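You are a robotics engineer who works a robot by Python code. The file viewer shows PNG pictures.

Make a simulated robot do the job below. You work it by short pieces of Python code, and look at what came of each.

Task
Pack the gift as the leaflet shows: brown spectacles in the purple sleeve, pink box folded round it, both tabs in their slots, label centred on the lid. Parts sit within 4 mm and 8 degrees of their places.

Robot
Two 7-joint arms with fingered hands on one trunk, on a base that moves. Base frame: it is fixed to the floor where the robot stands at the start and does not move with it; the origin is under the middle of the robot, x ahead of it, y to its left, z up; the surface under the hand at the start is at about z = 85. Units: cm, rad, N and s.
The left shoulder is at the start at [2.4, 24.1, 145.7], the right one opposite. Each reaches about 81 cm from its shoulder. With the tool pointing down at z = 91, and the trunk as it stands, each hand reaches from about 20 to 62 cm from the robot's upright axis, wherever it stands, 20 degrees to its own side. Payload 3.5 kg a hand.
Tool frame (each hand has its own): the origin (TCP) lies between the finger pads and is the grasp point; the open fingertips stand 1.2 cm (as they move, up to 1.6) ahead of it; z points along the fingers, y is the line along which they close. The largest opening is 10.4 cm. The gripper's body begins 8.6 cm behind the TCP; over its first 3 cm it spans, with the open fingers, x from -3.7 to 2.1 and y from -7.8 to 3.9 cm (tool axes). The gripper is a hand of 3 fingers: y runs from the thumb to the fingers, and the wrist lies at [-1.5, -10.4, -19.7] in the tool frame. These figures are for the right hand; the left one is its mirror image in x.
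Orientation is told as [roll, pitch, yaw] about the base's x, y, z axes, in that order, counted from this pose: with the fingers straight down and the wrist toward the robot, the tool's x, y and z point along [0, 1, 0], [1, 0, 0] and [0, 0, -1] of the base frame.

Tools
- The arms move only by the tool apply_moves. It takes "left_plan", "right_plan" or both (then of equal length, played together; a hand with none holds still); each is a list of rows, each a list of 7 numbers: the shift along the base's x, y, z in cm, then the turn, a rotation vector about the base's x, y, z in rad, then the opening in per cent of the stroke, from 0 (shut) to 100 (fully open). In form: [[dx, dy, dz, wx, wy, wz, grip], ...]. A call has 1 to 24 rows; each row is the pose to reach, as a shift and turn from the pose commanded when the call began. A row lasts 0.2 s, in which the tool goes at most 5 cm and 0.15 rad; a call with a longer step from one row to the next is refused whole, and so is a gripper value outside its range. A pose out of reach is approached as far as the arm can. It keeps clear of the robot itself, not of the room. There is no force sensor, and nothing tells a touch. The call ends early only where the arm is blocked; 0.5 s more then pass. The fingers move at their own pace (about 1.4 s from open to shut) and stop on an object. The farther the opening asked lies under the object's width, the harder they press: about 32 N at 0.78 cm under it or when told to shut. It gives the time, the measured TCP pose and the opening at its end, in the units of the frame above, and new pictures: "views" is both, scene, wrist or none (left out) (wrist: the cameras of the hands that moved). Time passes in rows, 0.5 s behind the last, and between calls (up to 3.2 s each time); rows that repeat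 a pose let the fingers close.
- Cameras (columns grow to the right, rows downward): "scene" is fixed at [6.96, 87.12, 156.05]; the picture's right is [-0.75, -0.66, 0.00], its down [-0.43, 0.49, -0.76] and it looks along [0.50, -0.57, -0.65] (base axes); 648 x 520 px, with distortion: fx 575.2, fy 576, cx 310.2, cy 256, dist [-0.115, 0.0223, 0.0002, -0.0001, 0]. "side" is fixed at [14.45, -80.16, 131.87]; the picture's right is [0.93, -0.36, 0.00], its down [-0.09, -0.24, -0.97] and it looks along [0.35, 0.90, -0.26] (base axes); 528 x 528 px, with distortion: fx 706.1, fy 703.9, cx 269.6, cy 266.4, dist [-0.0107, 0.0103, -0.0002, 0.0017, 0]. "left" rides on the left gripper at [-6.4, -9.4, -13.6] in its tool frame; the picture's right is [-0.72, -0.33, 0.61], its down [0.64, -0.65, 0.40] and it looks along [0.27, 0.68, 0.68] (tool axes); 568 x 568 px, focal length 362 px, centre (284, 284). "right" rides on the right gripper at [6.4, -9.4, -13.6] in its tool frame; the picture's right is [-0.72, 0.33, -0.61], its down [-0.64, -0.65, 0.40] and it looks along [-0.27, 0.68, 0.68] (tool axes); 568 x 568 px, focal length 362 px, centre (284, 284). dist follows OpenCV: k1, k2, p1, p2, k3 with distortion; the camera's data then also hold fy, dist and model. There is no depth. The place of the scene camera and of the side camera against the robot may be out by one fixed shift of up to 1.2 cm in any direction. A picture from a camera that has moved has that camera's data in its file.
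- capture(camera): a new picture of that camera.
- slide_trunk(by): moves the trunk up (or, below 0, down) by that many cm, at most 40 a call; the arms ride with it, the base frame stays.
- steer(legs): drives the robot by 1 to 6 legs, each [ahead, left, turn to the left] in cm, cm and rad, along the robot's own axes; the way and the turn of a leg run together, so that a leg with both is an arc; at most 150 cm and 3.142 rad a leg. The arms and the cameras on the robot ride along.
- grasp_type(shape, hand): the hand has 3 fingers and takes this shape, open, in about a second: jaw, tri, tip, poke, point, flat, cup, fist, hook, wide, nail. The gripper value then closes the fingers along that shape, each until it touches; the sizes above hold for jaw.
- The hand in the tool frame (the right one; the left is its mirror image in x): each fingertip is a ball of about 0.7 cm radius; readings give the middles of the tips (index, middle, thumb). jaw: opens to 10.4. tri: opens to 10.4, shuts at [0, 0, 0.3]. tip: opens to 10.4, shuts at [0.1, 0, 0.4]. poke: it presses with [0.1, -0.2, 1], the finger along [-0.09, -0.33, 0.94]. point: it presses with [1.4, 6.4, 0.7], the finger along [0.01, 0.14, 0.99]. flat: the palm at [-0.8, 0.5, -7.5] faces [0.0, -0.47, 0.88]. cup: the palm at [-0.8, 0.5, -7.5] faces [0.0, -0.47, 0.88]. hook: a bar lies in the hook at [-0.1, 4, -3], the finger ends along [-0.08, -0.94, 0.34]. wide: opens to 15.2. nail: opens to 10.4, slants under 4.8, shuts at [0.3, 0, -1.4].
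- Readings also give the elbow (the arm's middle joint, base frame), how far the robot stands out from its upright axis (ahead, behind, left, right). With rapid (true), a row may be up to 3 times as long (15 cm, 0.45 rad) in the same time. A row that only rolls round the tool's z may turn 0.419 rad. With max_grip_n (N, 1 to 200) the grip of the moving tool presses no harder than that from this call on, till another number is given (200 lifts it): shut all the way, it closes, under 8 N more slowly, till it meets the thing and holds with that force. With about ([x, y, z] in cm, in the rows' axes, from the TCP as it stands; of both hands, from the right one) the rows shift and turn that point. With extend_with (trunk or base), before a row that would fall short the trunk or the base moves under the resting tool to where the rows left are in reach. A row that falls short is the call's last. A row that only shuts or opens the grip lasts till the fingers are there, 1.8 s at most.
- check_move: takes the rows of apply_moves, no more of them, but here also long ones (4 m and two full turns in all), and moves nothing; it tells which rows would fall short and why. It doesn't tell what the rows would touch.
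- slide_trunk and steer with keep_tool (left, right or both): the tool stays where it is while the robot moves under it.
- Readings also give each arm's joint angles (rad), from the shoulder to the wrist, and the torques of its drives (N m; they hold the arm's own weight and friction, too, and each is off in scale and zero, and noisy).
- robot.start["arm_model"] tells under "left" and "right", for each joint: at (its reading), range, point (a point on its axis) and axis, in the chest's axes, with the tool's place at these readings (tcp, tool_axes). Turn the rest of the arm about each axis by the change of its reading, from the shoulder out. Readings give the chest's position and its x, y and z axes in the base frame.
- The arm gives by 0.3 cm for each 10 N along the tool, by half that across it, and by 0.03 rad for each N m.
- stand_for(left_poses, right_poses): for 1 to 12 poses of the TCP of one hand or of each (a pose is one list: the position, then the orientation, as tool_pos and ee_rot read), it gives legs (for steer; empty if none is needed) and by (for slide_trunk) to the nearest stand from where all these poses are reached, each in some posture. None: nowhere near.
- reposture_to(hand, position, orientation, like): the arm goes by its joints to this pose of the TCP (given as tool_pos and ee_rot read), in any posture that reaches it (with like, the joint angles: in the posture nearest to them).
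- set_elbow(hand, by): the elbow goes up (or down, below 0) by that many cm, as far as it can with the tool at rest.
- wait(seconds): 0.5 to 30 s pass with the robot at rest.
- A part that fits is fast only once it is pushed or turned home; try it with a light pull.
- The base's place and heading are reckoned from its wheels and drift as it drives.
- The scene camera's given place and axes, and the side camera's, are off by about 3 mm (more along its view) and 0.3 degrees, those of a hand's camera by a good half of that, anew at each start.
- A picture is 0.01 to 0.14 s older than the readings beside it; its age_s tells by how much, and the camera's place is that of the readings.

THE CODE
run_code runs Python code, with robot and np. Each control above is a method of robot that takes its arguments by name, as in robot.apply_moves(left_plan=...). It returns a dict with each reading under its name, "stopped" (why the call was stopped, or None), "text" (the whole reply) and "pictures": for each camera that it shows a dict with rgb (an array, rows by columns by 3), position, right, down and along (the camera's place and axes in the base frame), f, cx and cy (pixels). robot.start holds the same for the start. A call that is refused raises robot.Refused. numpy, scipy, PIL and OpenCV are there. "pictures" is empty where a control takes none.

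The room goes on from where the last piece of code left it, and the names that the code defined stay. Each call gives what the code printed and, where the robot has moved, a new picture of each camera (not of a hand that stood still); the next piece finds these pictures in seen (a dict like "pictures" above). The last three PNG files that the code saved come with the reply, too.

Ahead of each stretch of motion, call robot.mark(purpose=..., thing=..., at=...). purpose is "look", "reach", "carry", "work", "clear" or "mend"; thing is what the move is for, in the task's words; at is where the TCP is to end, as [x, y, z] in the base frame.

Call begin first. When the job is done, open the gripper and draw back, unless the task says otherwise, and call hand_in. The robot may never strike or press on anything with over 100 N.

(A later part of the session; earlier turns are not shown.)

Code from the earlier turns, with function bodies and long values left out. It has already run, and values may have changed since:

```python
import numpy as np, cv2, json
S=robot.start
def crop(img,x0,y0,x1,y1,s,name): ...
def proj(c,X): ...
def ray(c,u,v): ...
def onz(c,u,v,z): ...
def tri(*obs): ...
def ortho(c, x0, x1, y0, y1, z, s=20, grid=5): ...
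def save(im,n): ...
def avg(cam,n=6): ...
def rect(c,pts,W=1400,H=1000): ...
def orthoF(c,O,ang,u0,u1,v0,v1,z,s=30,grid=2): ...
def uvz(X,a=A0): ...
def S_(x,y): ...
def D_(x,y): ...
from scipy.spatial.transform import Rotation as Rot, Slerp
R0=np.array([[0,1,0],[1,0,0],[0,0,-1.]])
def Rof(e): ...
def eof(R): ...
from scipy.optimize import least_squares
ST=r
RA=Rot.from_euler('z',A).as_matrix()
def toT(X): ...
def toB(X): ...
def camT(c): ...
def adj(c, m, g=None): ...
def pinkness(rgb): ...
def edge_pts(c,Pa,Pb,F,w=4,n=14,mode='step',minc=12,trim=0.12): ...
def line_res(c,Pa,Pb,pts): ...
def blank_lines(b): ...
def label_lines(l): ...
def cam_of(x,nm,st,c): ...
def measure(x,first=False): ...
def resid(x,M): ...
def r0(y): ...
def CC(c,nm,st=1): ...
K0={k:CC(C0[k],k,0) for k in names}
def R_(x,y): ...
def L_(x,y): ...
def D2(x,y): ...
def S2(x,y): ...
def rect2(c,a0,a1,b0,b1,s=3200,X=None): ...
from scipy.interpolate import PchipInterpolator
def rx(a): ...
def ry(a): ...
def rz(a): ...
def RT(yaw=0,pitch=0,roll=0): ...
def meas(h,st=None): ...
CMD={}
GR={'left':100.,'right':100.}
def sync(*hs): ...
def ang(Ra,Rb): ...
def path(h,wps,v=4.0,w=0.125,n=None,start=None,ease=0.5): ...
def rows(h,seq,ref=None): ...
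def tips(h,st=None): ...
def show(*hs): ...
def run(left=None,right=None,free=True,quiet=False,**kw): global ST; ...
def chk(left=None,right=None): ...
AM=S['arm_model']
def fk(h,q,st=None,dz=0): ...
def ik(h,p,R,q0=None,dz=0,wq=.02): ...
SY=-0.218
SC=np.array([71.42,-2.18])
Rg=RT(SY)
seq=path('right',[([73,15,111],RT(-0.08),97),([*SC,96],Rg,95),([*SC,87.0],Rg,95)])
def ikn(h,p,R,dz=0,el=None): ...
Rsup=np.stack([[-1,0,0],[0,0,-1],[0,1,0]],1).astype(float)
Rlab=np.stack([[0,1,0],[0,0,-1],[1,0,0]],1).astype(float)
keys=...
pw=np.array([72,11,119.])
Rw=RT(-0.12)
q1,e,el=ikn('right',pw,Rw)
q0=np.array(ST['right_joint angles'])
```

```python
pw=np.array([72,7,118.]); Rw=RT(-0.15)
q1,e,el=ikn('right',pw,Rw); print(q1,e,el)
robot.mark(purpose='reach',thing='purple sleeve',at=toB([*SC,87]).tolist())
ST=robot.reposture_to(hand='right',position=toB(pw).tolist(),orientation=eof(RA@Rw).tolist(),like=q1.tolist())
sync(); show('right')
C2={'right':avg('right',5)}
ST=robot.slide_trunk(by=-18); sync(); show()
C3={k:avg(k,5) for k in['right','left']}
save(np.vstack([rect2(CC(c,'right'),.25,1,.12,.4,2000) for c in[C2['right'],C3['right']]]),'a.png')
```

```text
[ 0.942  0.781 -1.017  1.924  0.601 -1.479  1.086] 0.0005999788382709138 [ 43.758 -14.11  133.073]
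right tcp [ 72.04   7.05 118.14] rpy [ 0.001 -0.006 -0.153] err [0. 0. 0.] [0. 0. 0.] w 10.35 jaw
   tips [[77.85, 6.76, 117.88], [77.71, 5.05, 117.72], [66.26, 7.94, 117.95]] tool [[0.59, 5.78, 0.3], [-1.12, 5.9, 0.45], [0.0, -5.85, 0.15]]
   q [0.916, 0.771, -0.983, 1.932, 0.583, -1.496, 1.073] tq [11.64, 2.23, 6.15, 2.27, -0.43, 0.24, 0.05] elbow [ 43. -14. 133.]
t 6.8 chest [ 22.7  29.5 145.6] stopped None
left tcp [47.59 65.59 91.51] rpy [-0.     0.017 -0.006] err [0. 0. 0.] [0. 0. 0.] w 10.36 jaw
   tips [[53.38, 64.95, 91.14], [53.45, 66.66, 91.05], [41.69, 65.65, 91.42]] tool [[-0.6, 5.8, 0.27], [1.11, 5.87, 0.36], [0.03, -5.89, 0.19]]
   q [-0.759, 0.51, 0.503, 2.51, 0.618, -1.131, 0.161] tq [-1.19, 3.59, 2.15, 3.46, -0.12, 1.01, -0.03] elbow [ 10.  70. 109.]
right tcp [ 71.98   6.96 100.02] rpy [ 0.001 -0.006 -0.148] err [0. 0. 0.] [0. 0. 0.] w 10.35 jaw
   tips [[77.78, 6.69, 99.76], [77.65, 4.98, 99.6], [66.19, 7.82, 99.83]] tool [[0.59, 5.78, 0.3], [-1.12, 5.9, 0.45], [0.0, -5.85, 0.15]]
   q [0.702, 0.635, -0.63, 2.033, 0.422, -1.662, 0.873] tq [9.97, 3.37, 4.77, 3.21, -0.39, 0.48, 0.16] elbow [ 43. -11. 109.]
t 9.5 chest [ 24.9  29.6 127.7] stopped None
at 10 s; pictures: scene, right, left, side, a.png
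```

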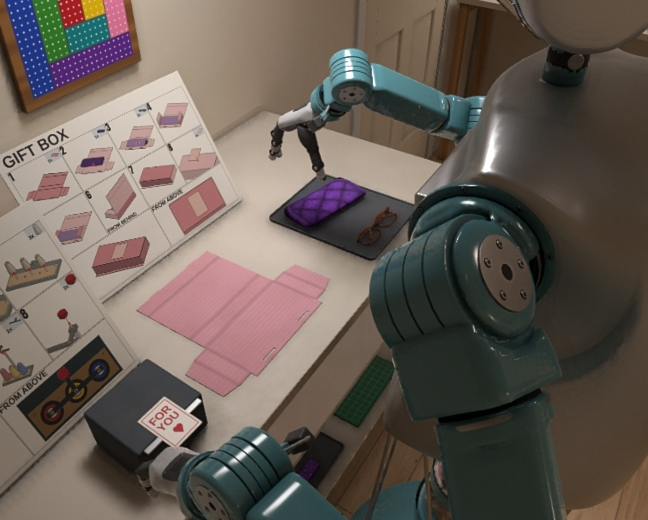

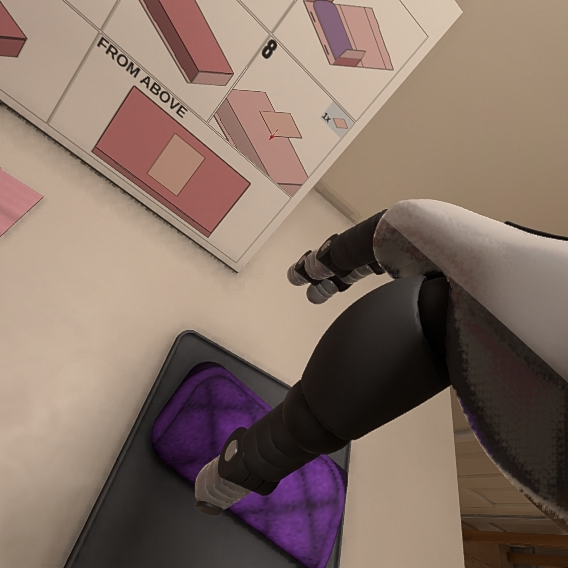

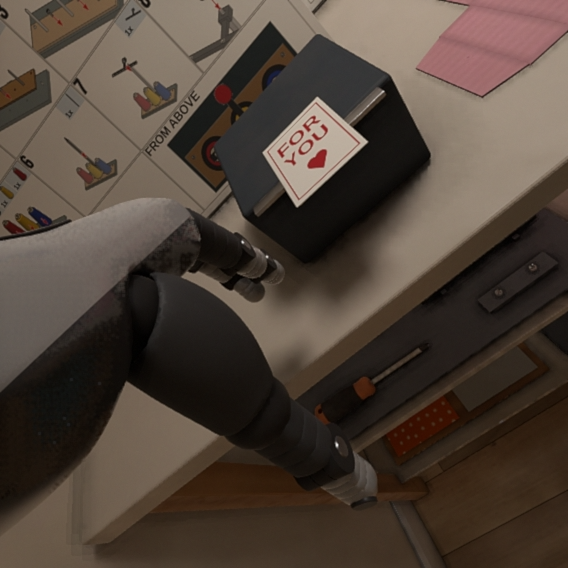

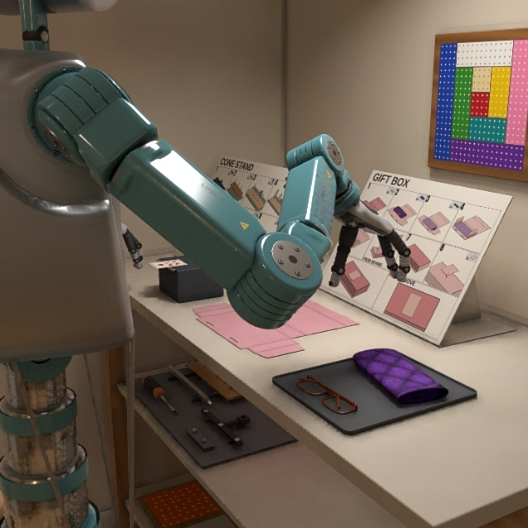

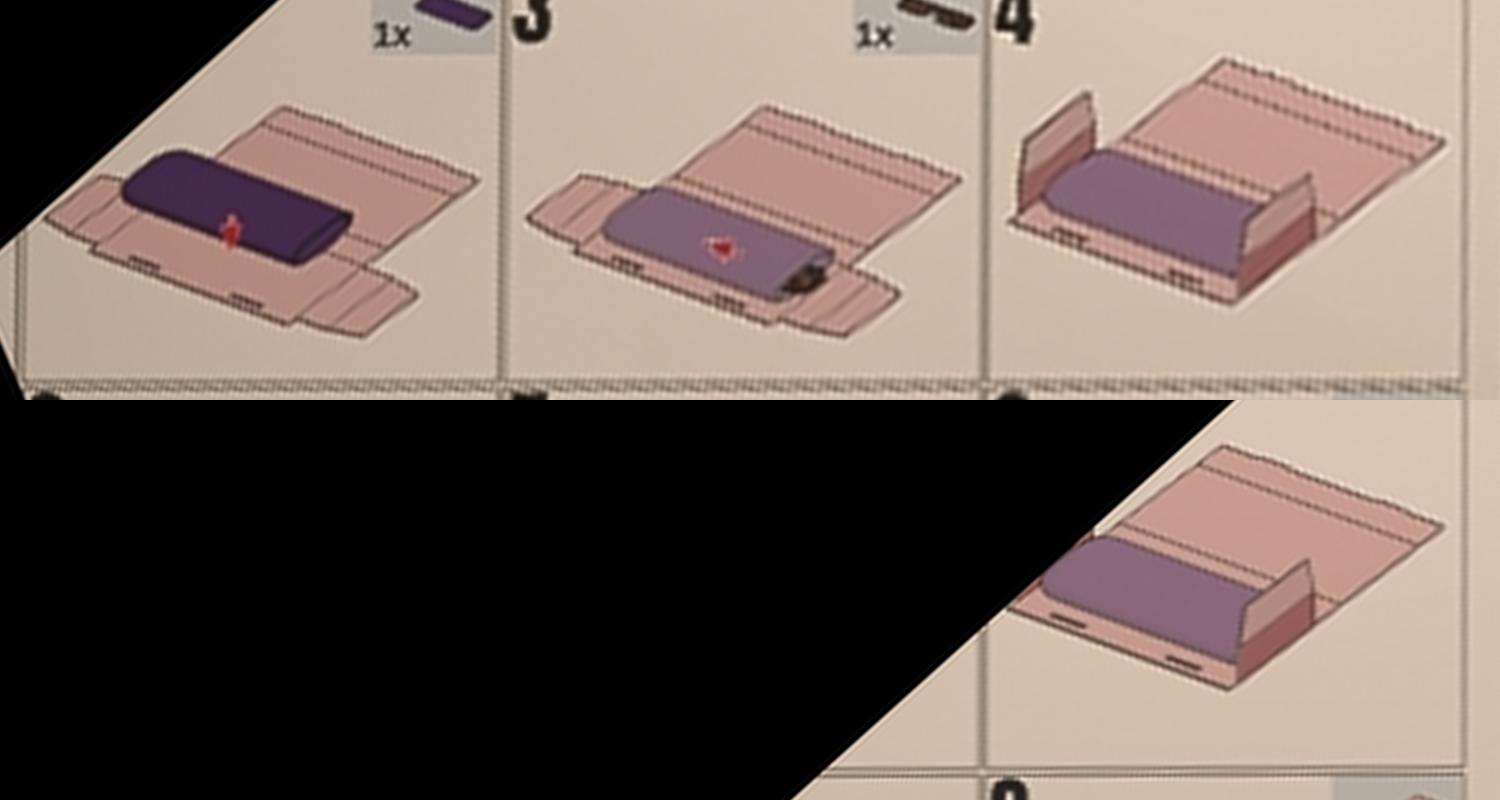

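```python
K2=CC(C2['right'],'right'); K3=CC(C3['right'],'right')
save(rect2(K2,.26,.50,.16,.38,6000),'a.png')
save(rect2(K2,.50,.74,.16,.38,6000),'b.png')
save(rect2(K3,.48,1,.38,1,2600),'c.png')
```

```text
at 10 s; pictures: a.png, b.png, c.png
```

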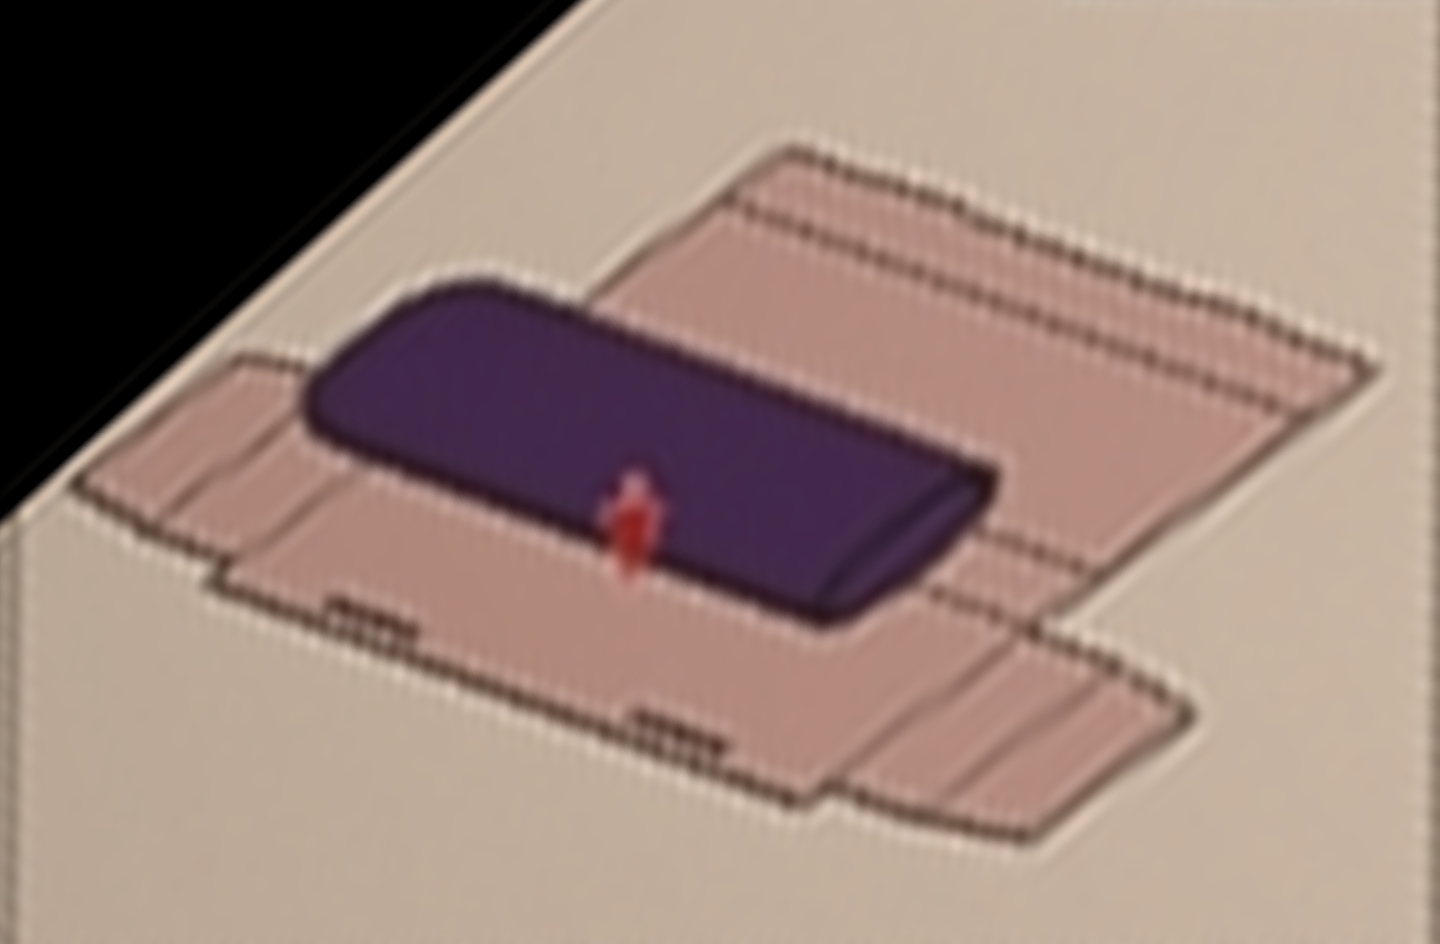

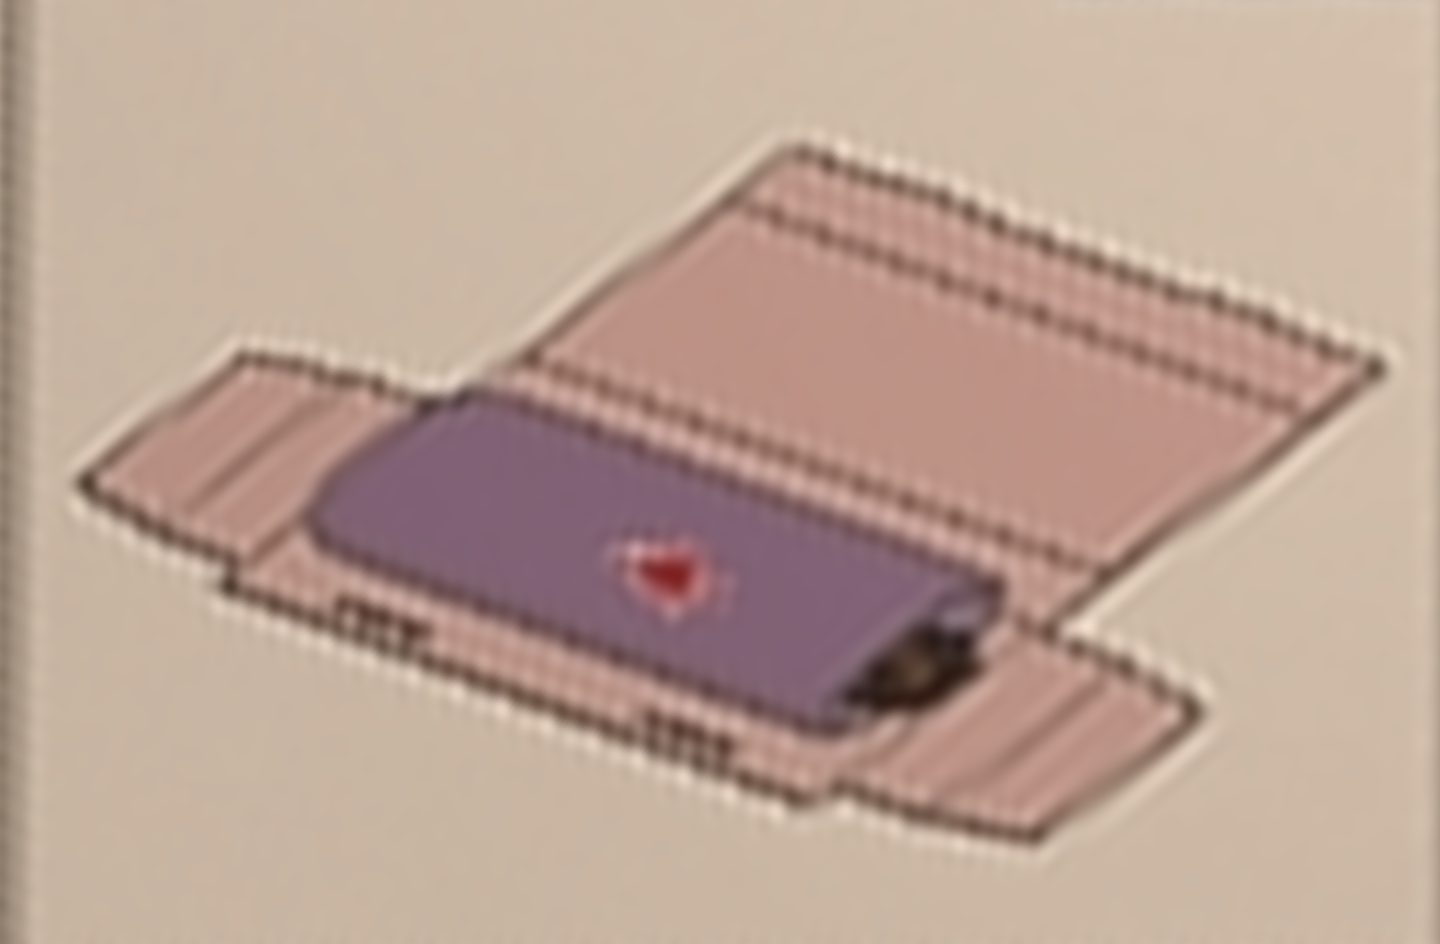

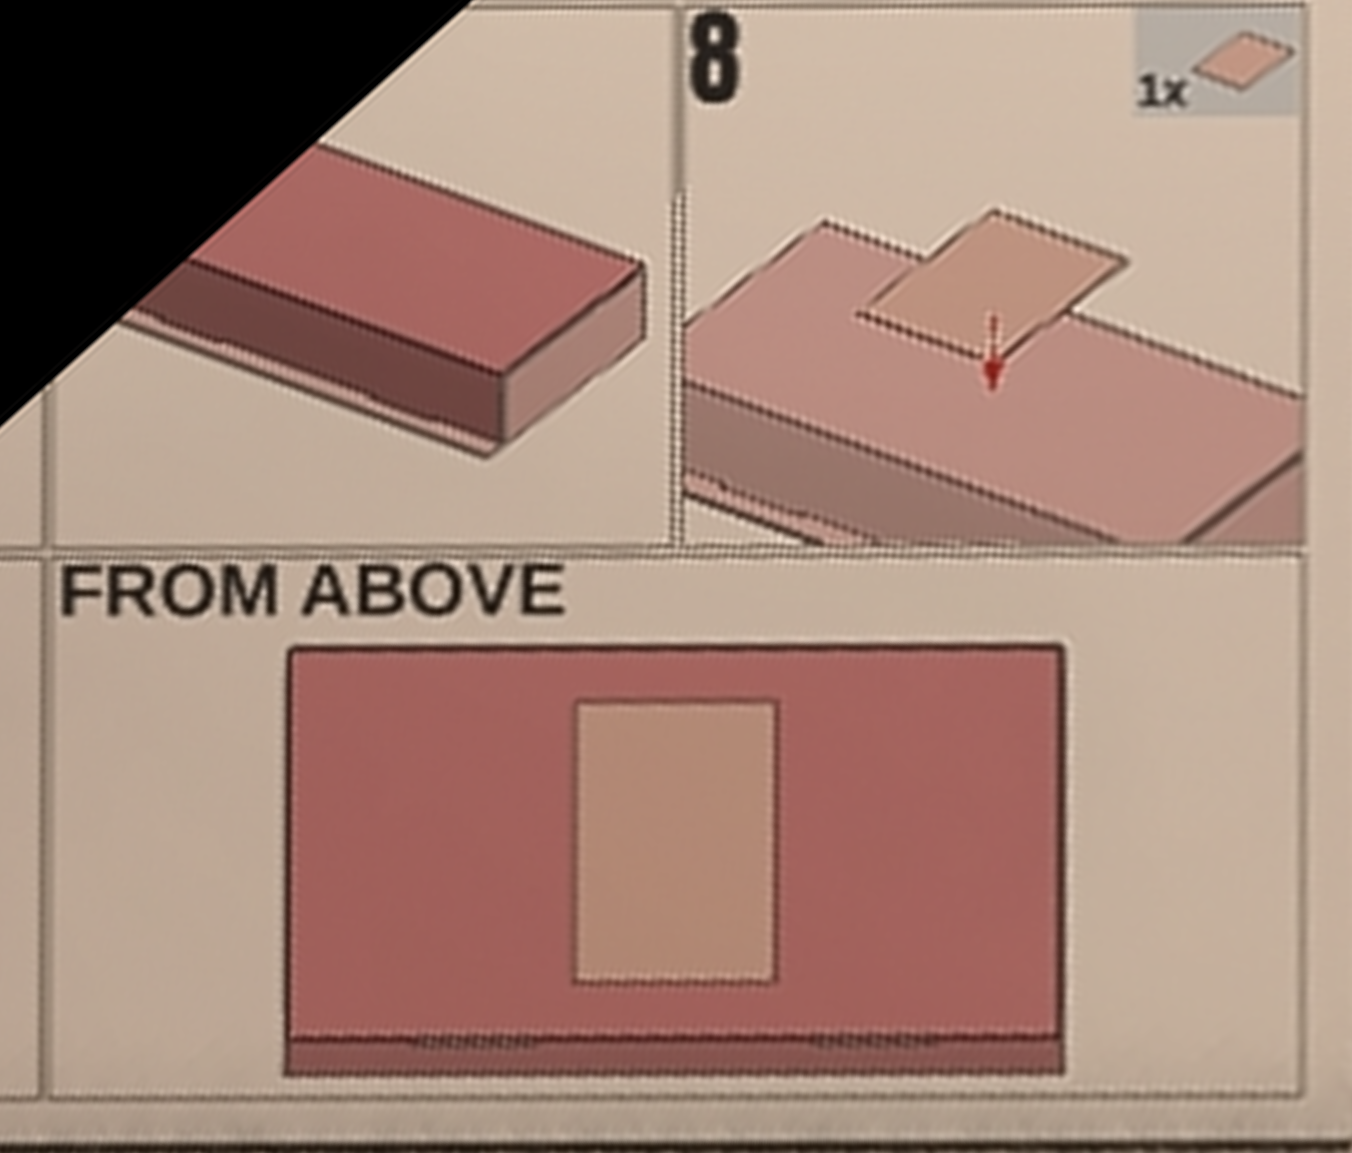

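```python
ea=np.array([np.cos(SY),np.sin(SY)])
ims=[orthoF(c,SC,SY,-6,6,-11,11,86.55,45,1) for c in(K3,K2,K0['right'])]
save(np.vstack(ims[:2]),'a.png'); save(ims[2],'b.png')
```

```text
at 10 s; pictures: a.png, b.png
```

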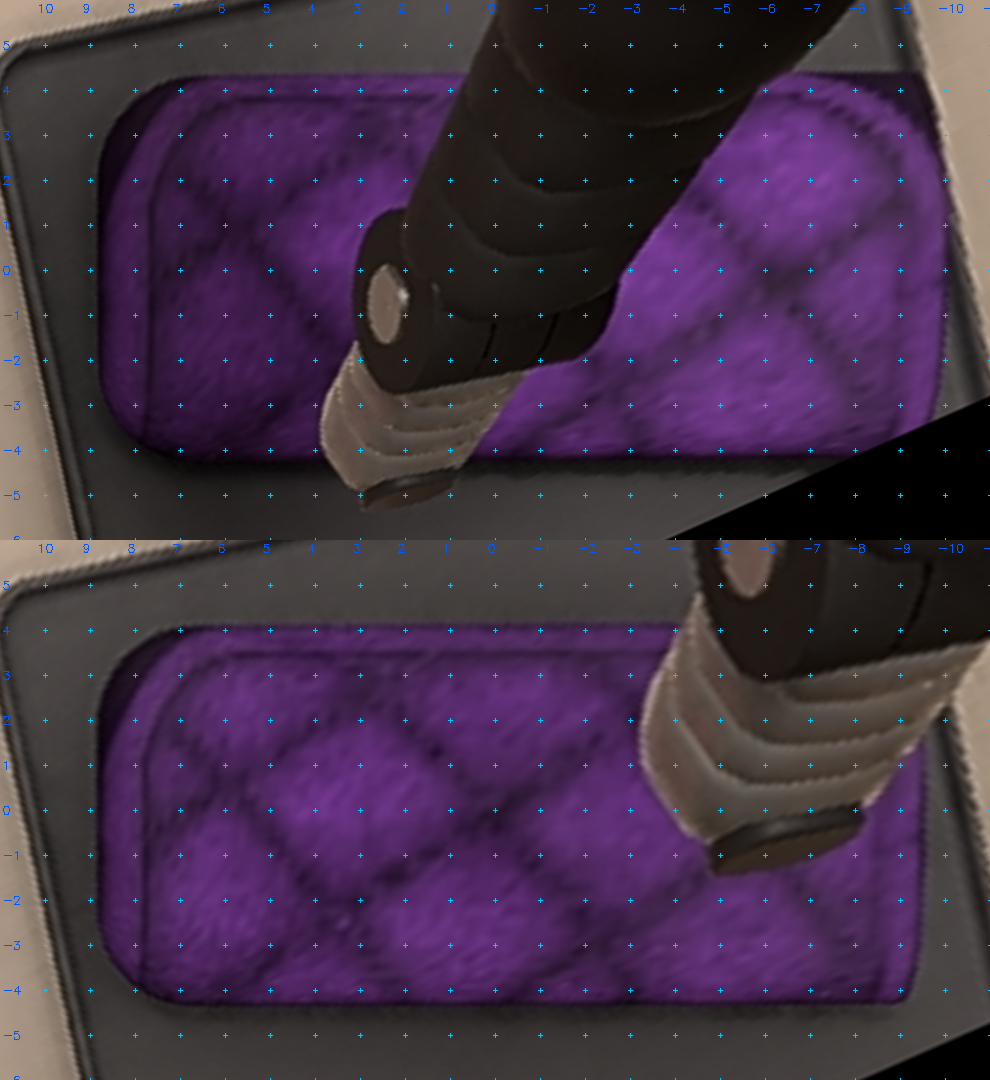

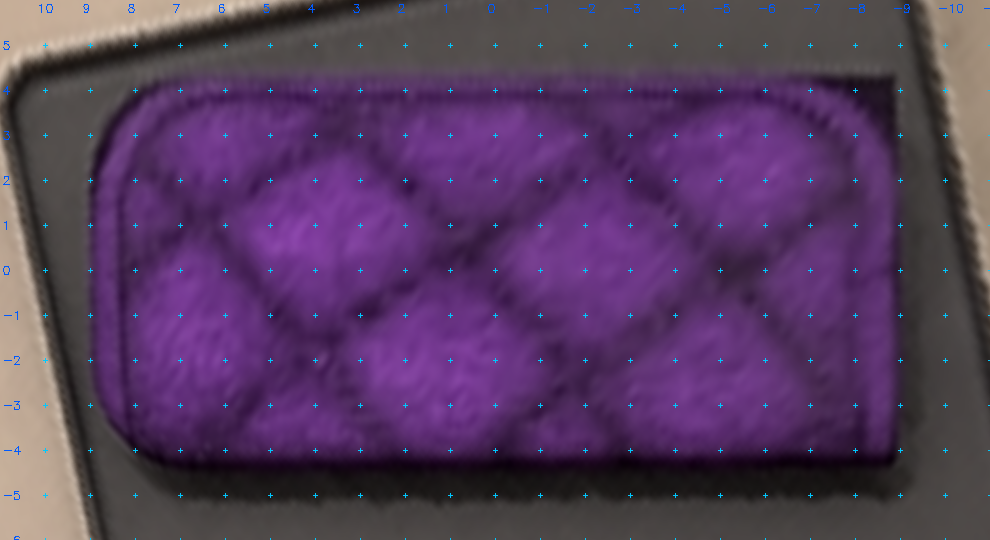

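```python
SC2=SC+np.array([-np.sin(SY),np.cos(SY)])*-0.15
seq=path('right',[([*SC2,92],Rg,97),([*SC2,86.9],Rg,96,2.5)])
run(right=seq,free=False,quiet=True)
run(right=[(CMD['right'][0],Rg,0)],max_grip_n=10,free=False)
```

```text
right tcp [71.45 -2.   86.95] rpy [-0.002  0.005 -0.22 ] err [0.07 0.33 0.05] [-0.001  0.005 -0.002] w 7.04 jaw
   tips [[74.96, -2.2, 86.5], [73.86, -3.73, 86.64], [65.65, -0.63, 86.84]] tool [[0.57, 3.47, 0.43], [-1.16, 2.73, 0.3], [0.07, -5.96, 0.14]]
   q [0.396, 0.757, -0.56, 1.799, 0.337, -1.199, 0.846] tq [8.54, 5.87, 5.56, 4.28, -0.33, 0.47, 0.08] elbow [ 36. -14. 107.]
t 13.3 chest [ 25.   29.6 127.7] stopped None
at 13 s; pictures: scene, right, side
```

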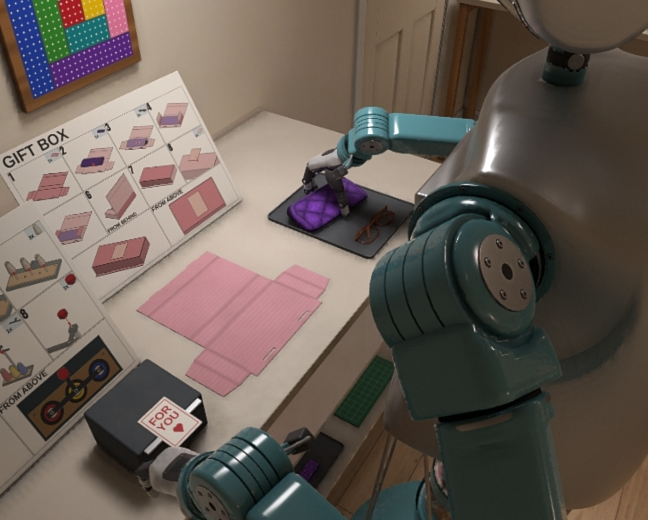

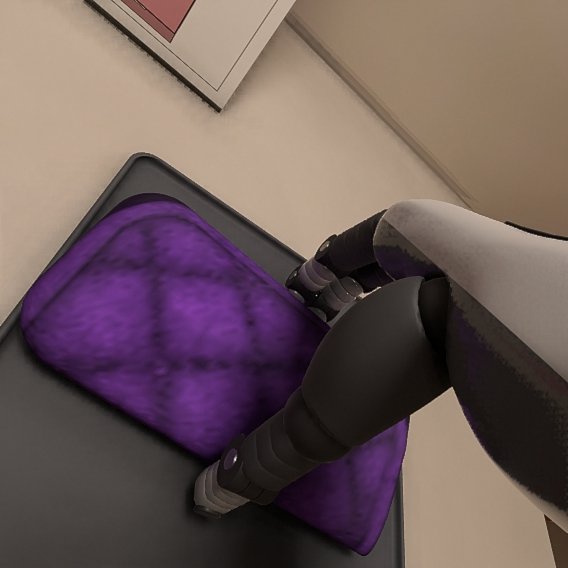

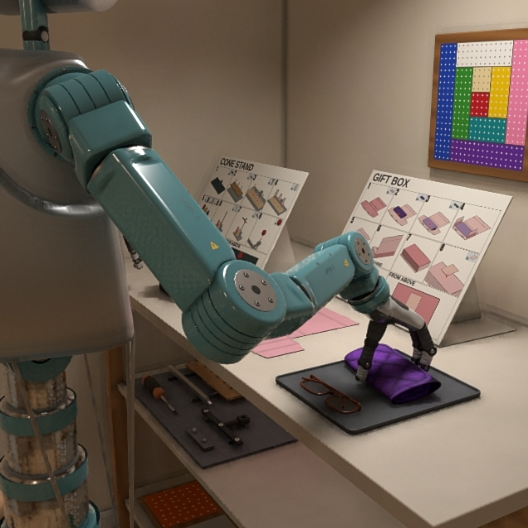

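```python
C4={k:avg(k,4) for k in['right','side','scene']}
print(ST['text'])
crop(C4['side']['rgb'],265,280,495,445,5,'a.png')
crop(C4['scene']['rgb'],255,130,430,275,6,'b.png')
p,R=meas('right')
save(orthoF(CC(C4['right'],'right'),p,SY,-8,8,-12,11,86.55,45,1),'c.png')
```

```text
t: 13.3
left_tool_pos: [37.31, 72.14, 91.52]
left_ee_rot: [0.0, 0.017, 0.144]
left_gripper_width: 10.36
left_shape: jaw
left_fingertips: [[-0.6, 5.8, 0.27], [1.11, 5.87, 0.36], [0.03, -5.89, 0.19]]
left_joint angles: [-0.759, 0.51, 0.501, 2.51, 0.618, -1.131, 0.161]
left_joint torques: [-1.55, 3.92, 2.2, 3.49, -0.01, 0.9, 0.01]
left_elbow: [-0.6, 70.34, 108.61]
right_tool_pos: [70.95, 8.7, 86.95]
right_ee_rot: [-0.002, 0.005, -0.07]
right_gripper_width: 7.04
right_shape: jaw
right_fingertips: [[0.57, 3.47, 0.43], [-1.16, 2.73, 0.3], [0.07, -5.96, 0.14]]
right_joint angles: [0.396, 0.757, -0.56, 1.799, 0.337, -1.199, 0.846]
right_joint torques: [8.54, 5.87, 5.56, 4.28, -0.33, 0.47, 0.08]
right_elbow: [38.21, -8.85, 106.56]
right joints allow a turn about the tool's z of: [2.618, -2.443]
trunk travel left (down, up): [-37.1, 38.3]
robot x, y, heading: [17.76, 32.53, 0.147]
stands out: [55.6, 24.0, 47.1, 51.4]
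chest position: [20.34, 33.01, 127.72]
chest axes: [[0.9866, 0.1438, -0.0775], [-0.1443, 0.9895, 0.0], [0.0766, 0.0112, 0.997]]
at 13 s; pictures: a.png, b.png, c.png
```

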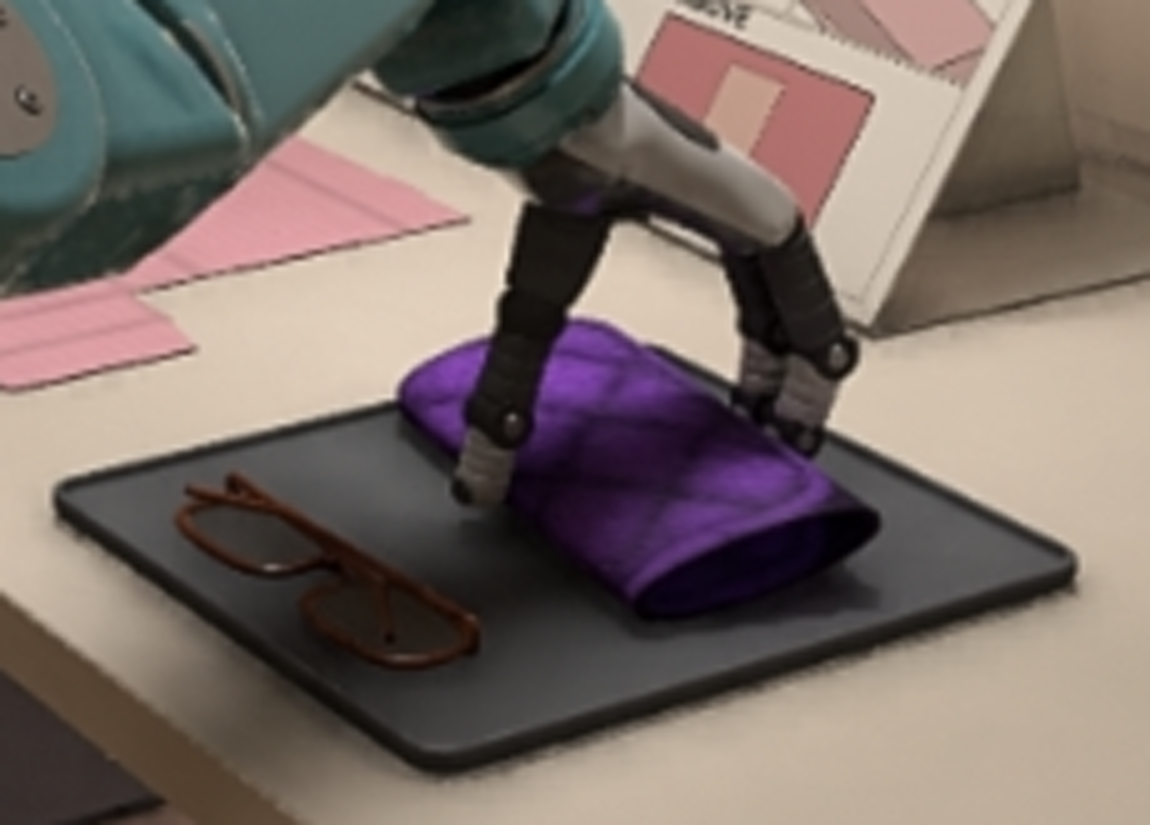

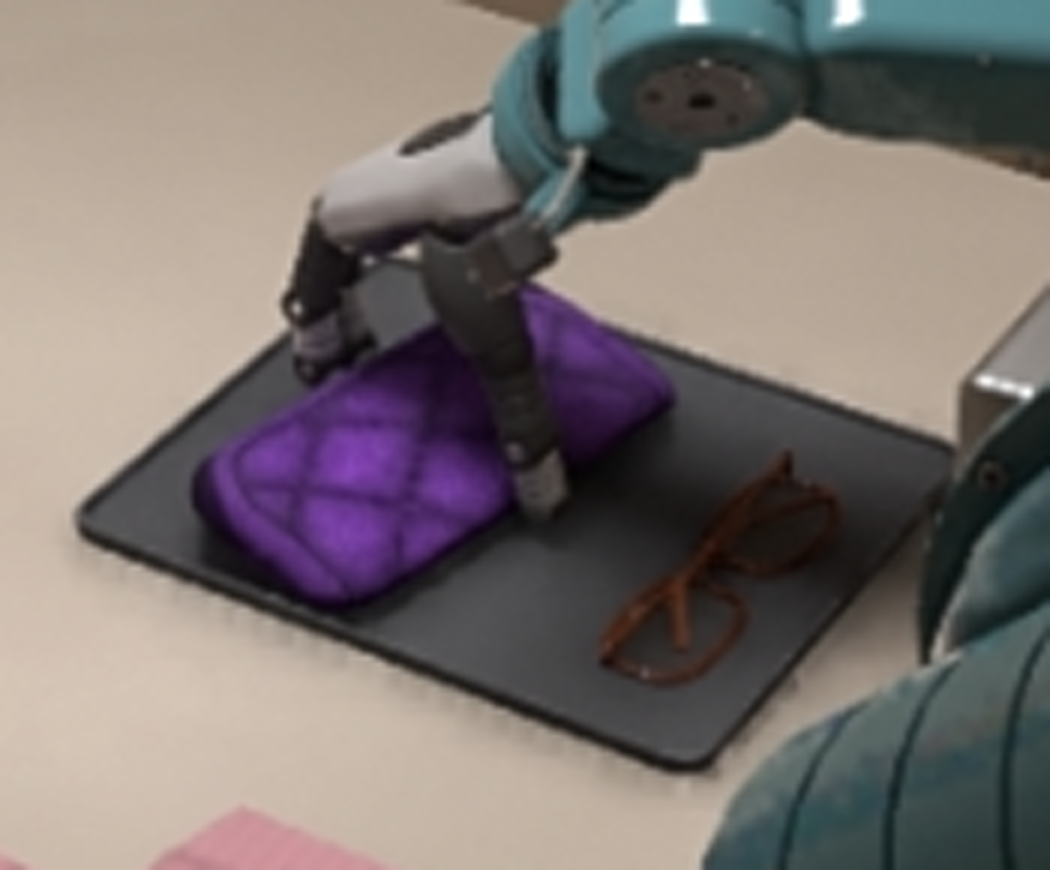

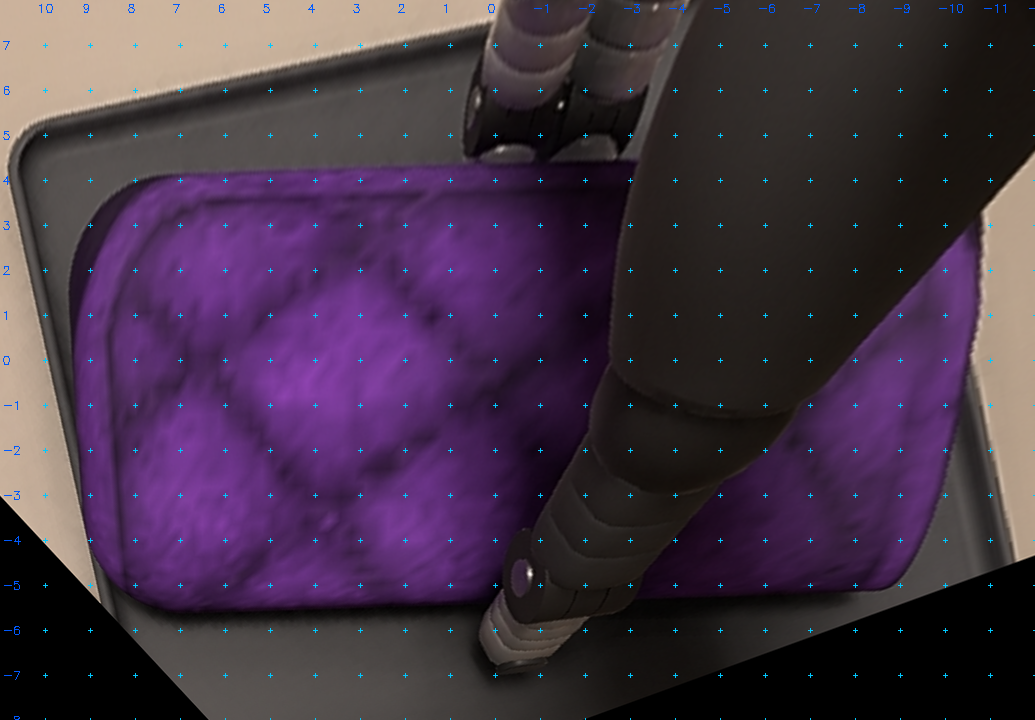

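```python
robot.mark(purpose='mend',thing='purple sleeve',at=toB([70.8,-1.9,86.7]).tolist())
sync('right'); GR['right']=68
p,R=CMD['right']
run(right=[(p,R,98)],max_grip_n=200,quiet=True)
show('right')
c=avg('right',4); p,R=meas('right')
save(orthoF(CC(c,'right'),p,SY,-8,8,-12,11,86.55,45,1),'c.png')
```

```text
right tcp [71.47 -2.   86.96] rpy [-0.002  0.005 -0.217] err [0. 0. 0.] [0. 0. 0.] w 9.56 jaw
   tips [[77.25, -2.67, 86.69], [76.86, -4.31, 86.53], [65.8, -0.73, 86.78]] tool [[0.59, 5.79, 0.24], [-1.09, 5.76, 0.4], [0.02, -5.81, 0.21]]
   q [0.396, 0.757, -0.56, 1.799, 0.337, -1.199, 0.846] tq [9.06, 5.37, 5.29, 4.1, -0.26, 0.4, 0.1] elbow [ 36. -14. 107.]
t 18.4 chest [ 25.   29.6 127.7] stopped None
at 20 s; pictures: scene, right, side, c.png
```

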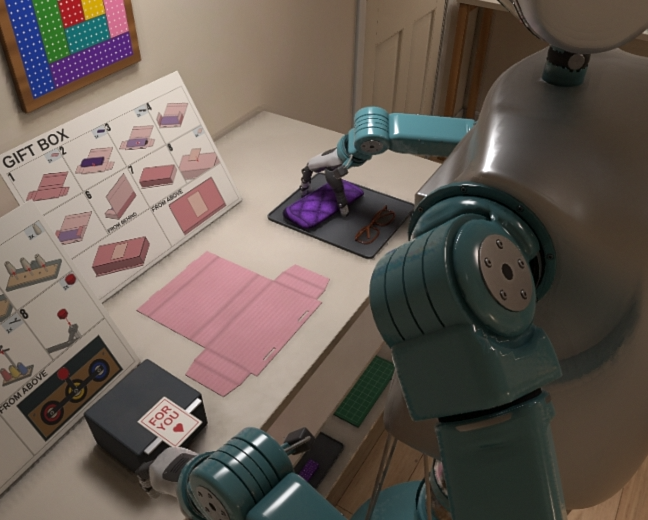

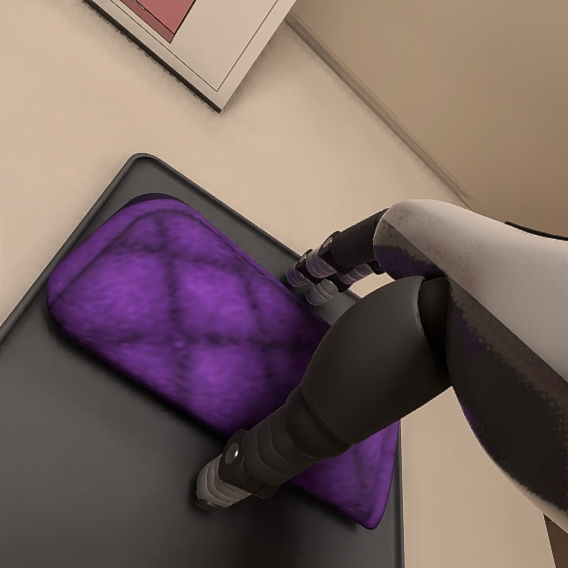

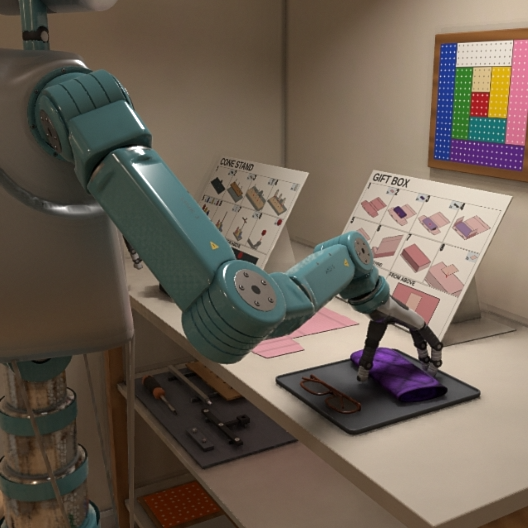

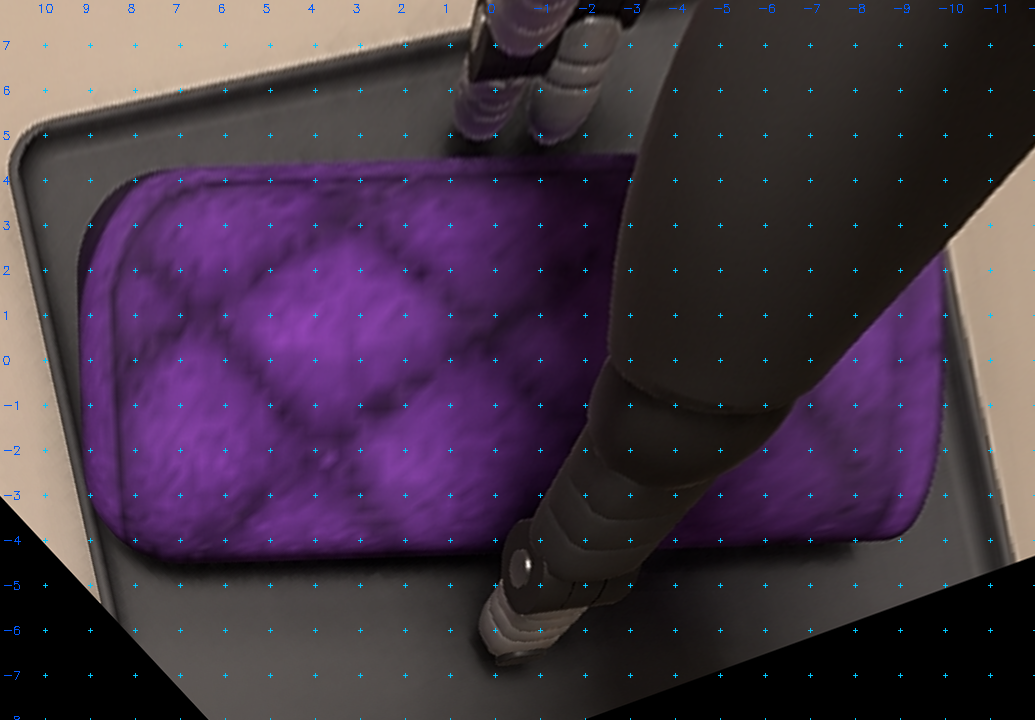

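```python
p,R=CMD['right']; Rg2=RT(SY+0.02,-0.025)
pg=np.array([p[0]+0.05,p[1]-0.1,86.7])
run(right=[((p+pg)/2,Rg2,95),(pg,Rg2,90),(pg,Rg2,84),(pg,Rg2,78),(pg,Rg2,78)],free=False)
```

```text
right tcp [71.44 -2.2  86.69] rpy [-0.004 -0.021 -0.201] err [-0.08 -0.1  -0.01] [-0.003  0.005 -0.003] w 8.53 jaw
   tips [[76.34, -2.58, 86.27], [75.95, -4.21, 86.36], [67.12, -1.38, 86.23]] tool [[0.61, 4.86, 0.52], [-1.07, 4.81, 0.44], [-0.06, -4.41, 0.37]]
   q [0.375, 0.77, -0.557, 1.805, 0.319, -1.157, 0.845] tq [8.83, 5.4, 5.09, 4.2, -0.27, 0.49, 0.05] elbow [ 36. -14. 107.]
t 23.8 chest [ 25.   29.6 127.7] stopped None
at 24 s; pictures: scene, right, side
```

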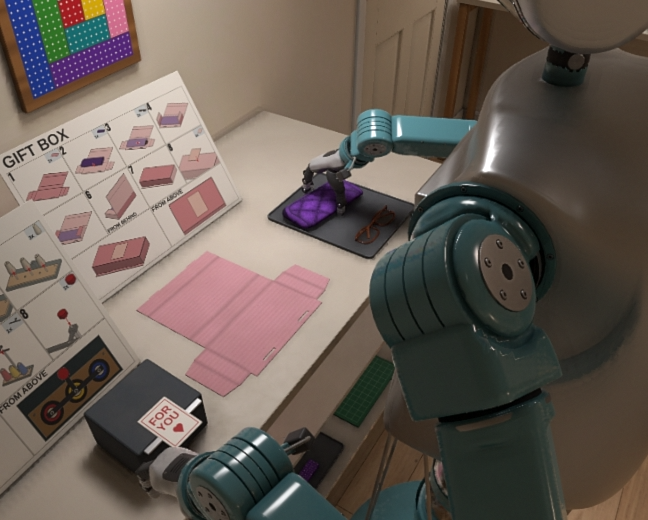

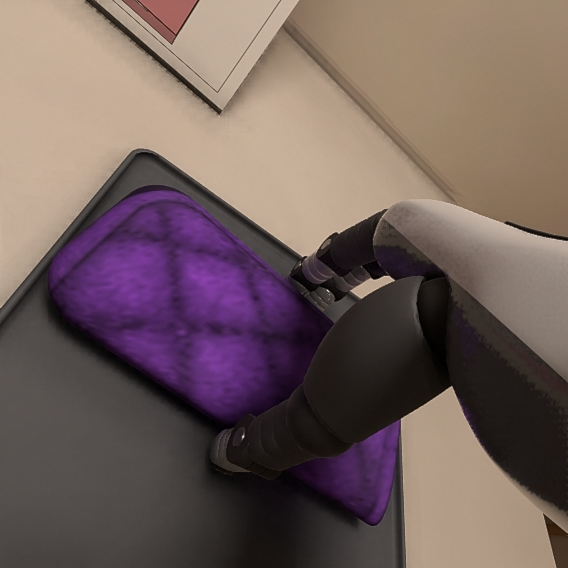

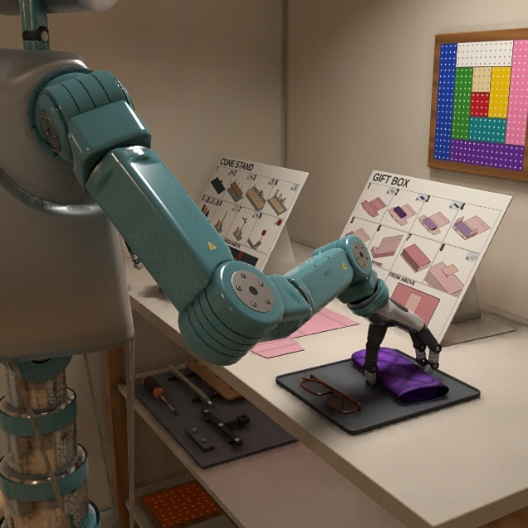

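```python
robot.mark(purpose='carry',thing='purple sleeve',at=toB([62.3,32.3,86.45]).tolist())
sync('right'); p,R=CMD['right']
Rp=RT(0.0,-0.021)
seq=path('right',[(p+[-.2,.4,3.5],R,78,2.0),([66,18,92],RT(-0.08,-0.021),78),([62.4,31.5,89.8],Rp,78,3),([62.3,32.3,88.0],Rp,78,1.5)])
run(right=seq)
C5={k:avg(k,4) for k in['right','side','scene']}
```

```text
right tcp [62.18 32.11 87.94] rpy [ 0.008 -0.02  -0.003] err [-0.12 -0.19 -0.06] [ 0.008  0.001 -0.003] w 8.35 jaw
   tips [[66.88, 32.68, 87.46], [66.99, 31.03, 87.59], [57.55, 32.15, 87.49]] tool [[0.58, 4.69, 0.58], [-1.07, 4.81, 0.44], [0.02, -4.63, 0.36]]
   q [0.492, 0.072, -1.087, 1.808, -0.187, -1.616, 1.072] tq [7.68, -4.61, 2.36, 4.84, -0.49, 0.43, 0.19] elbow [ 40.   6. 100.]
t 27.5 chest [ 25.1  29.6 127.7] stopped None
at 28 s; pictures: scene, right, side
```

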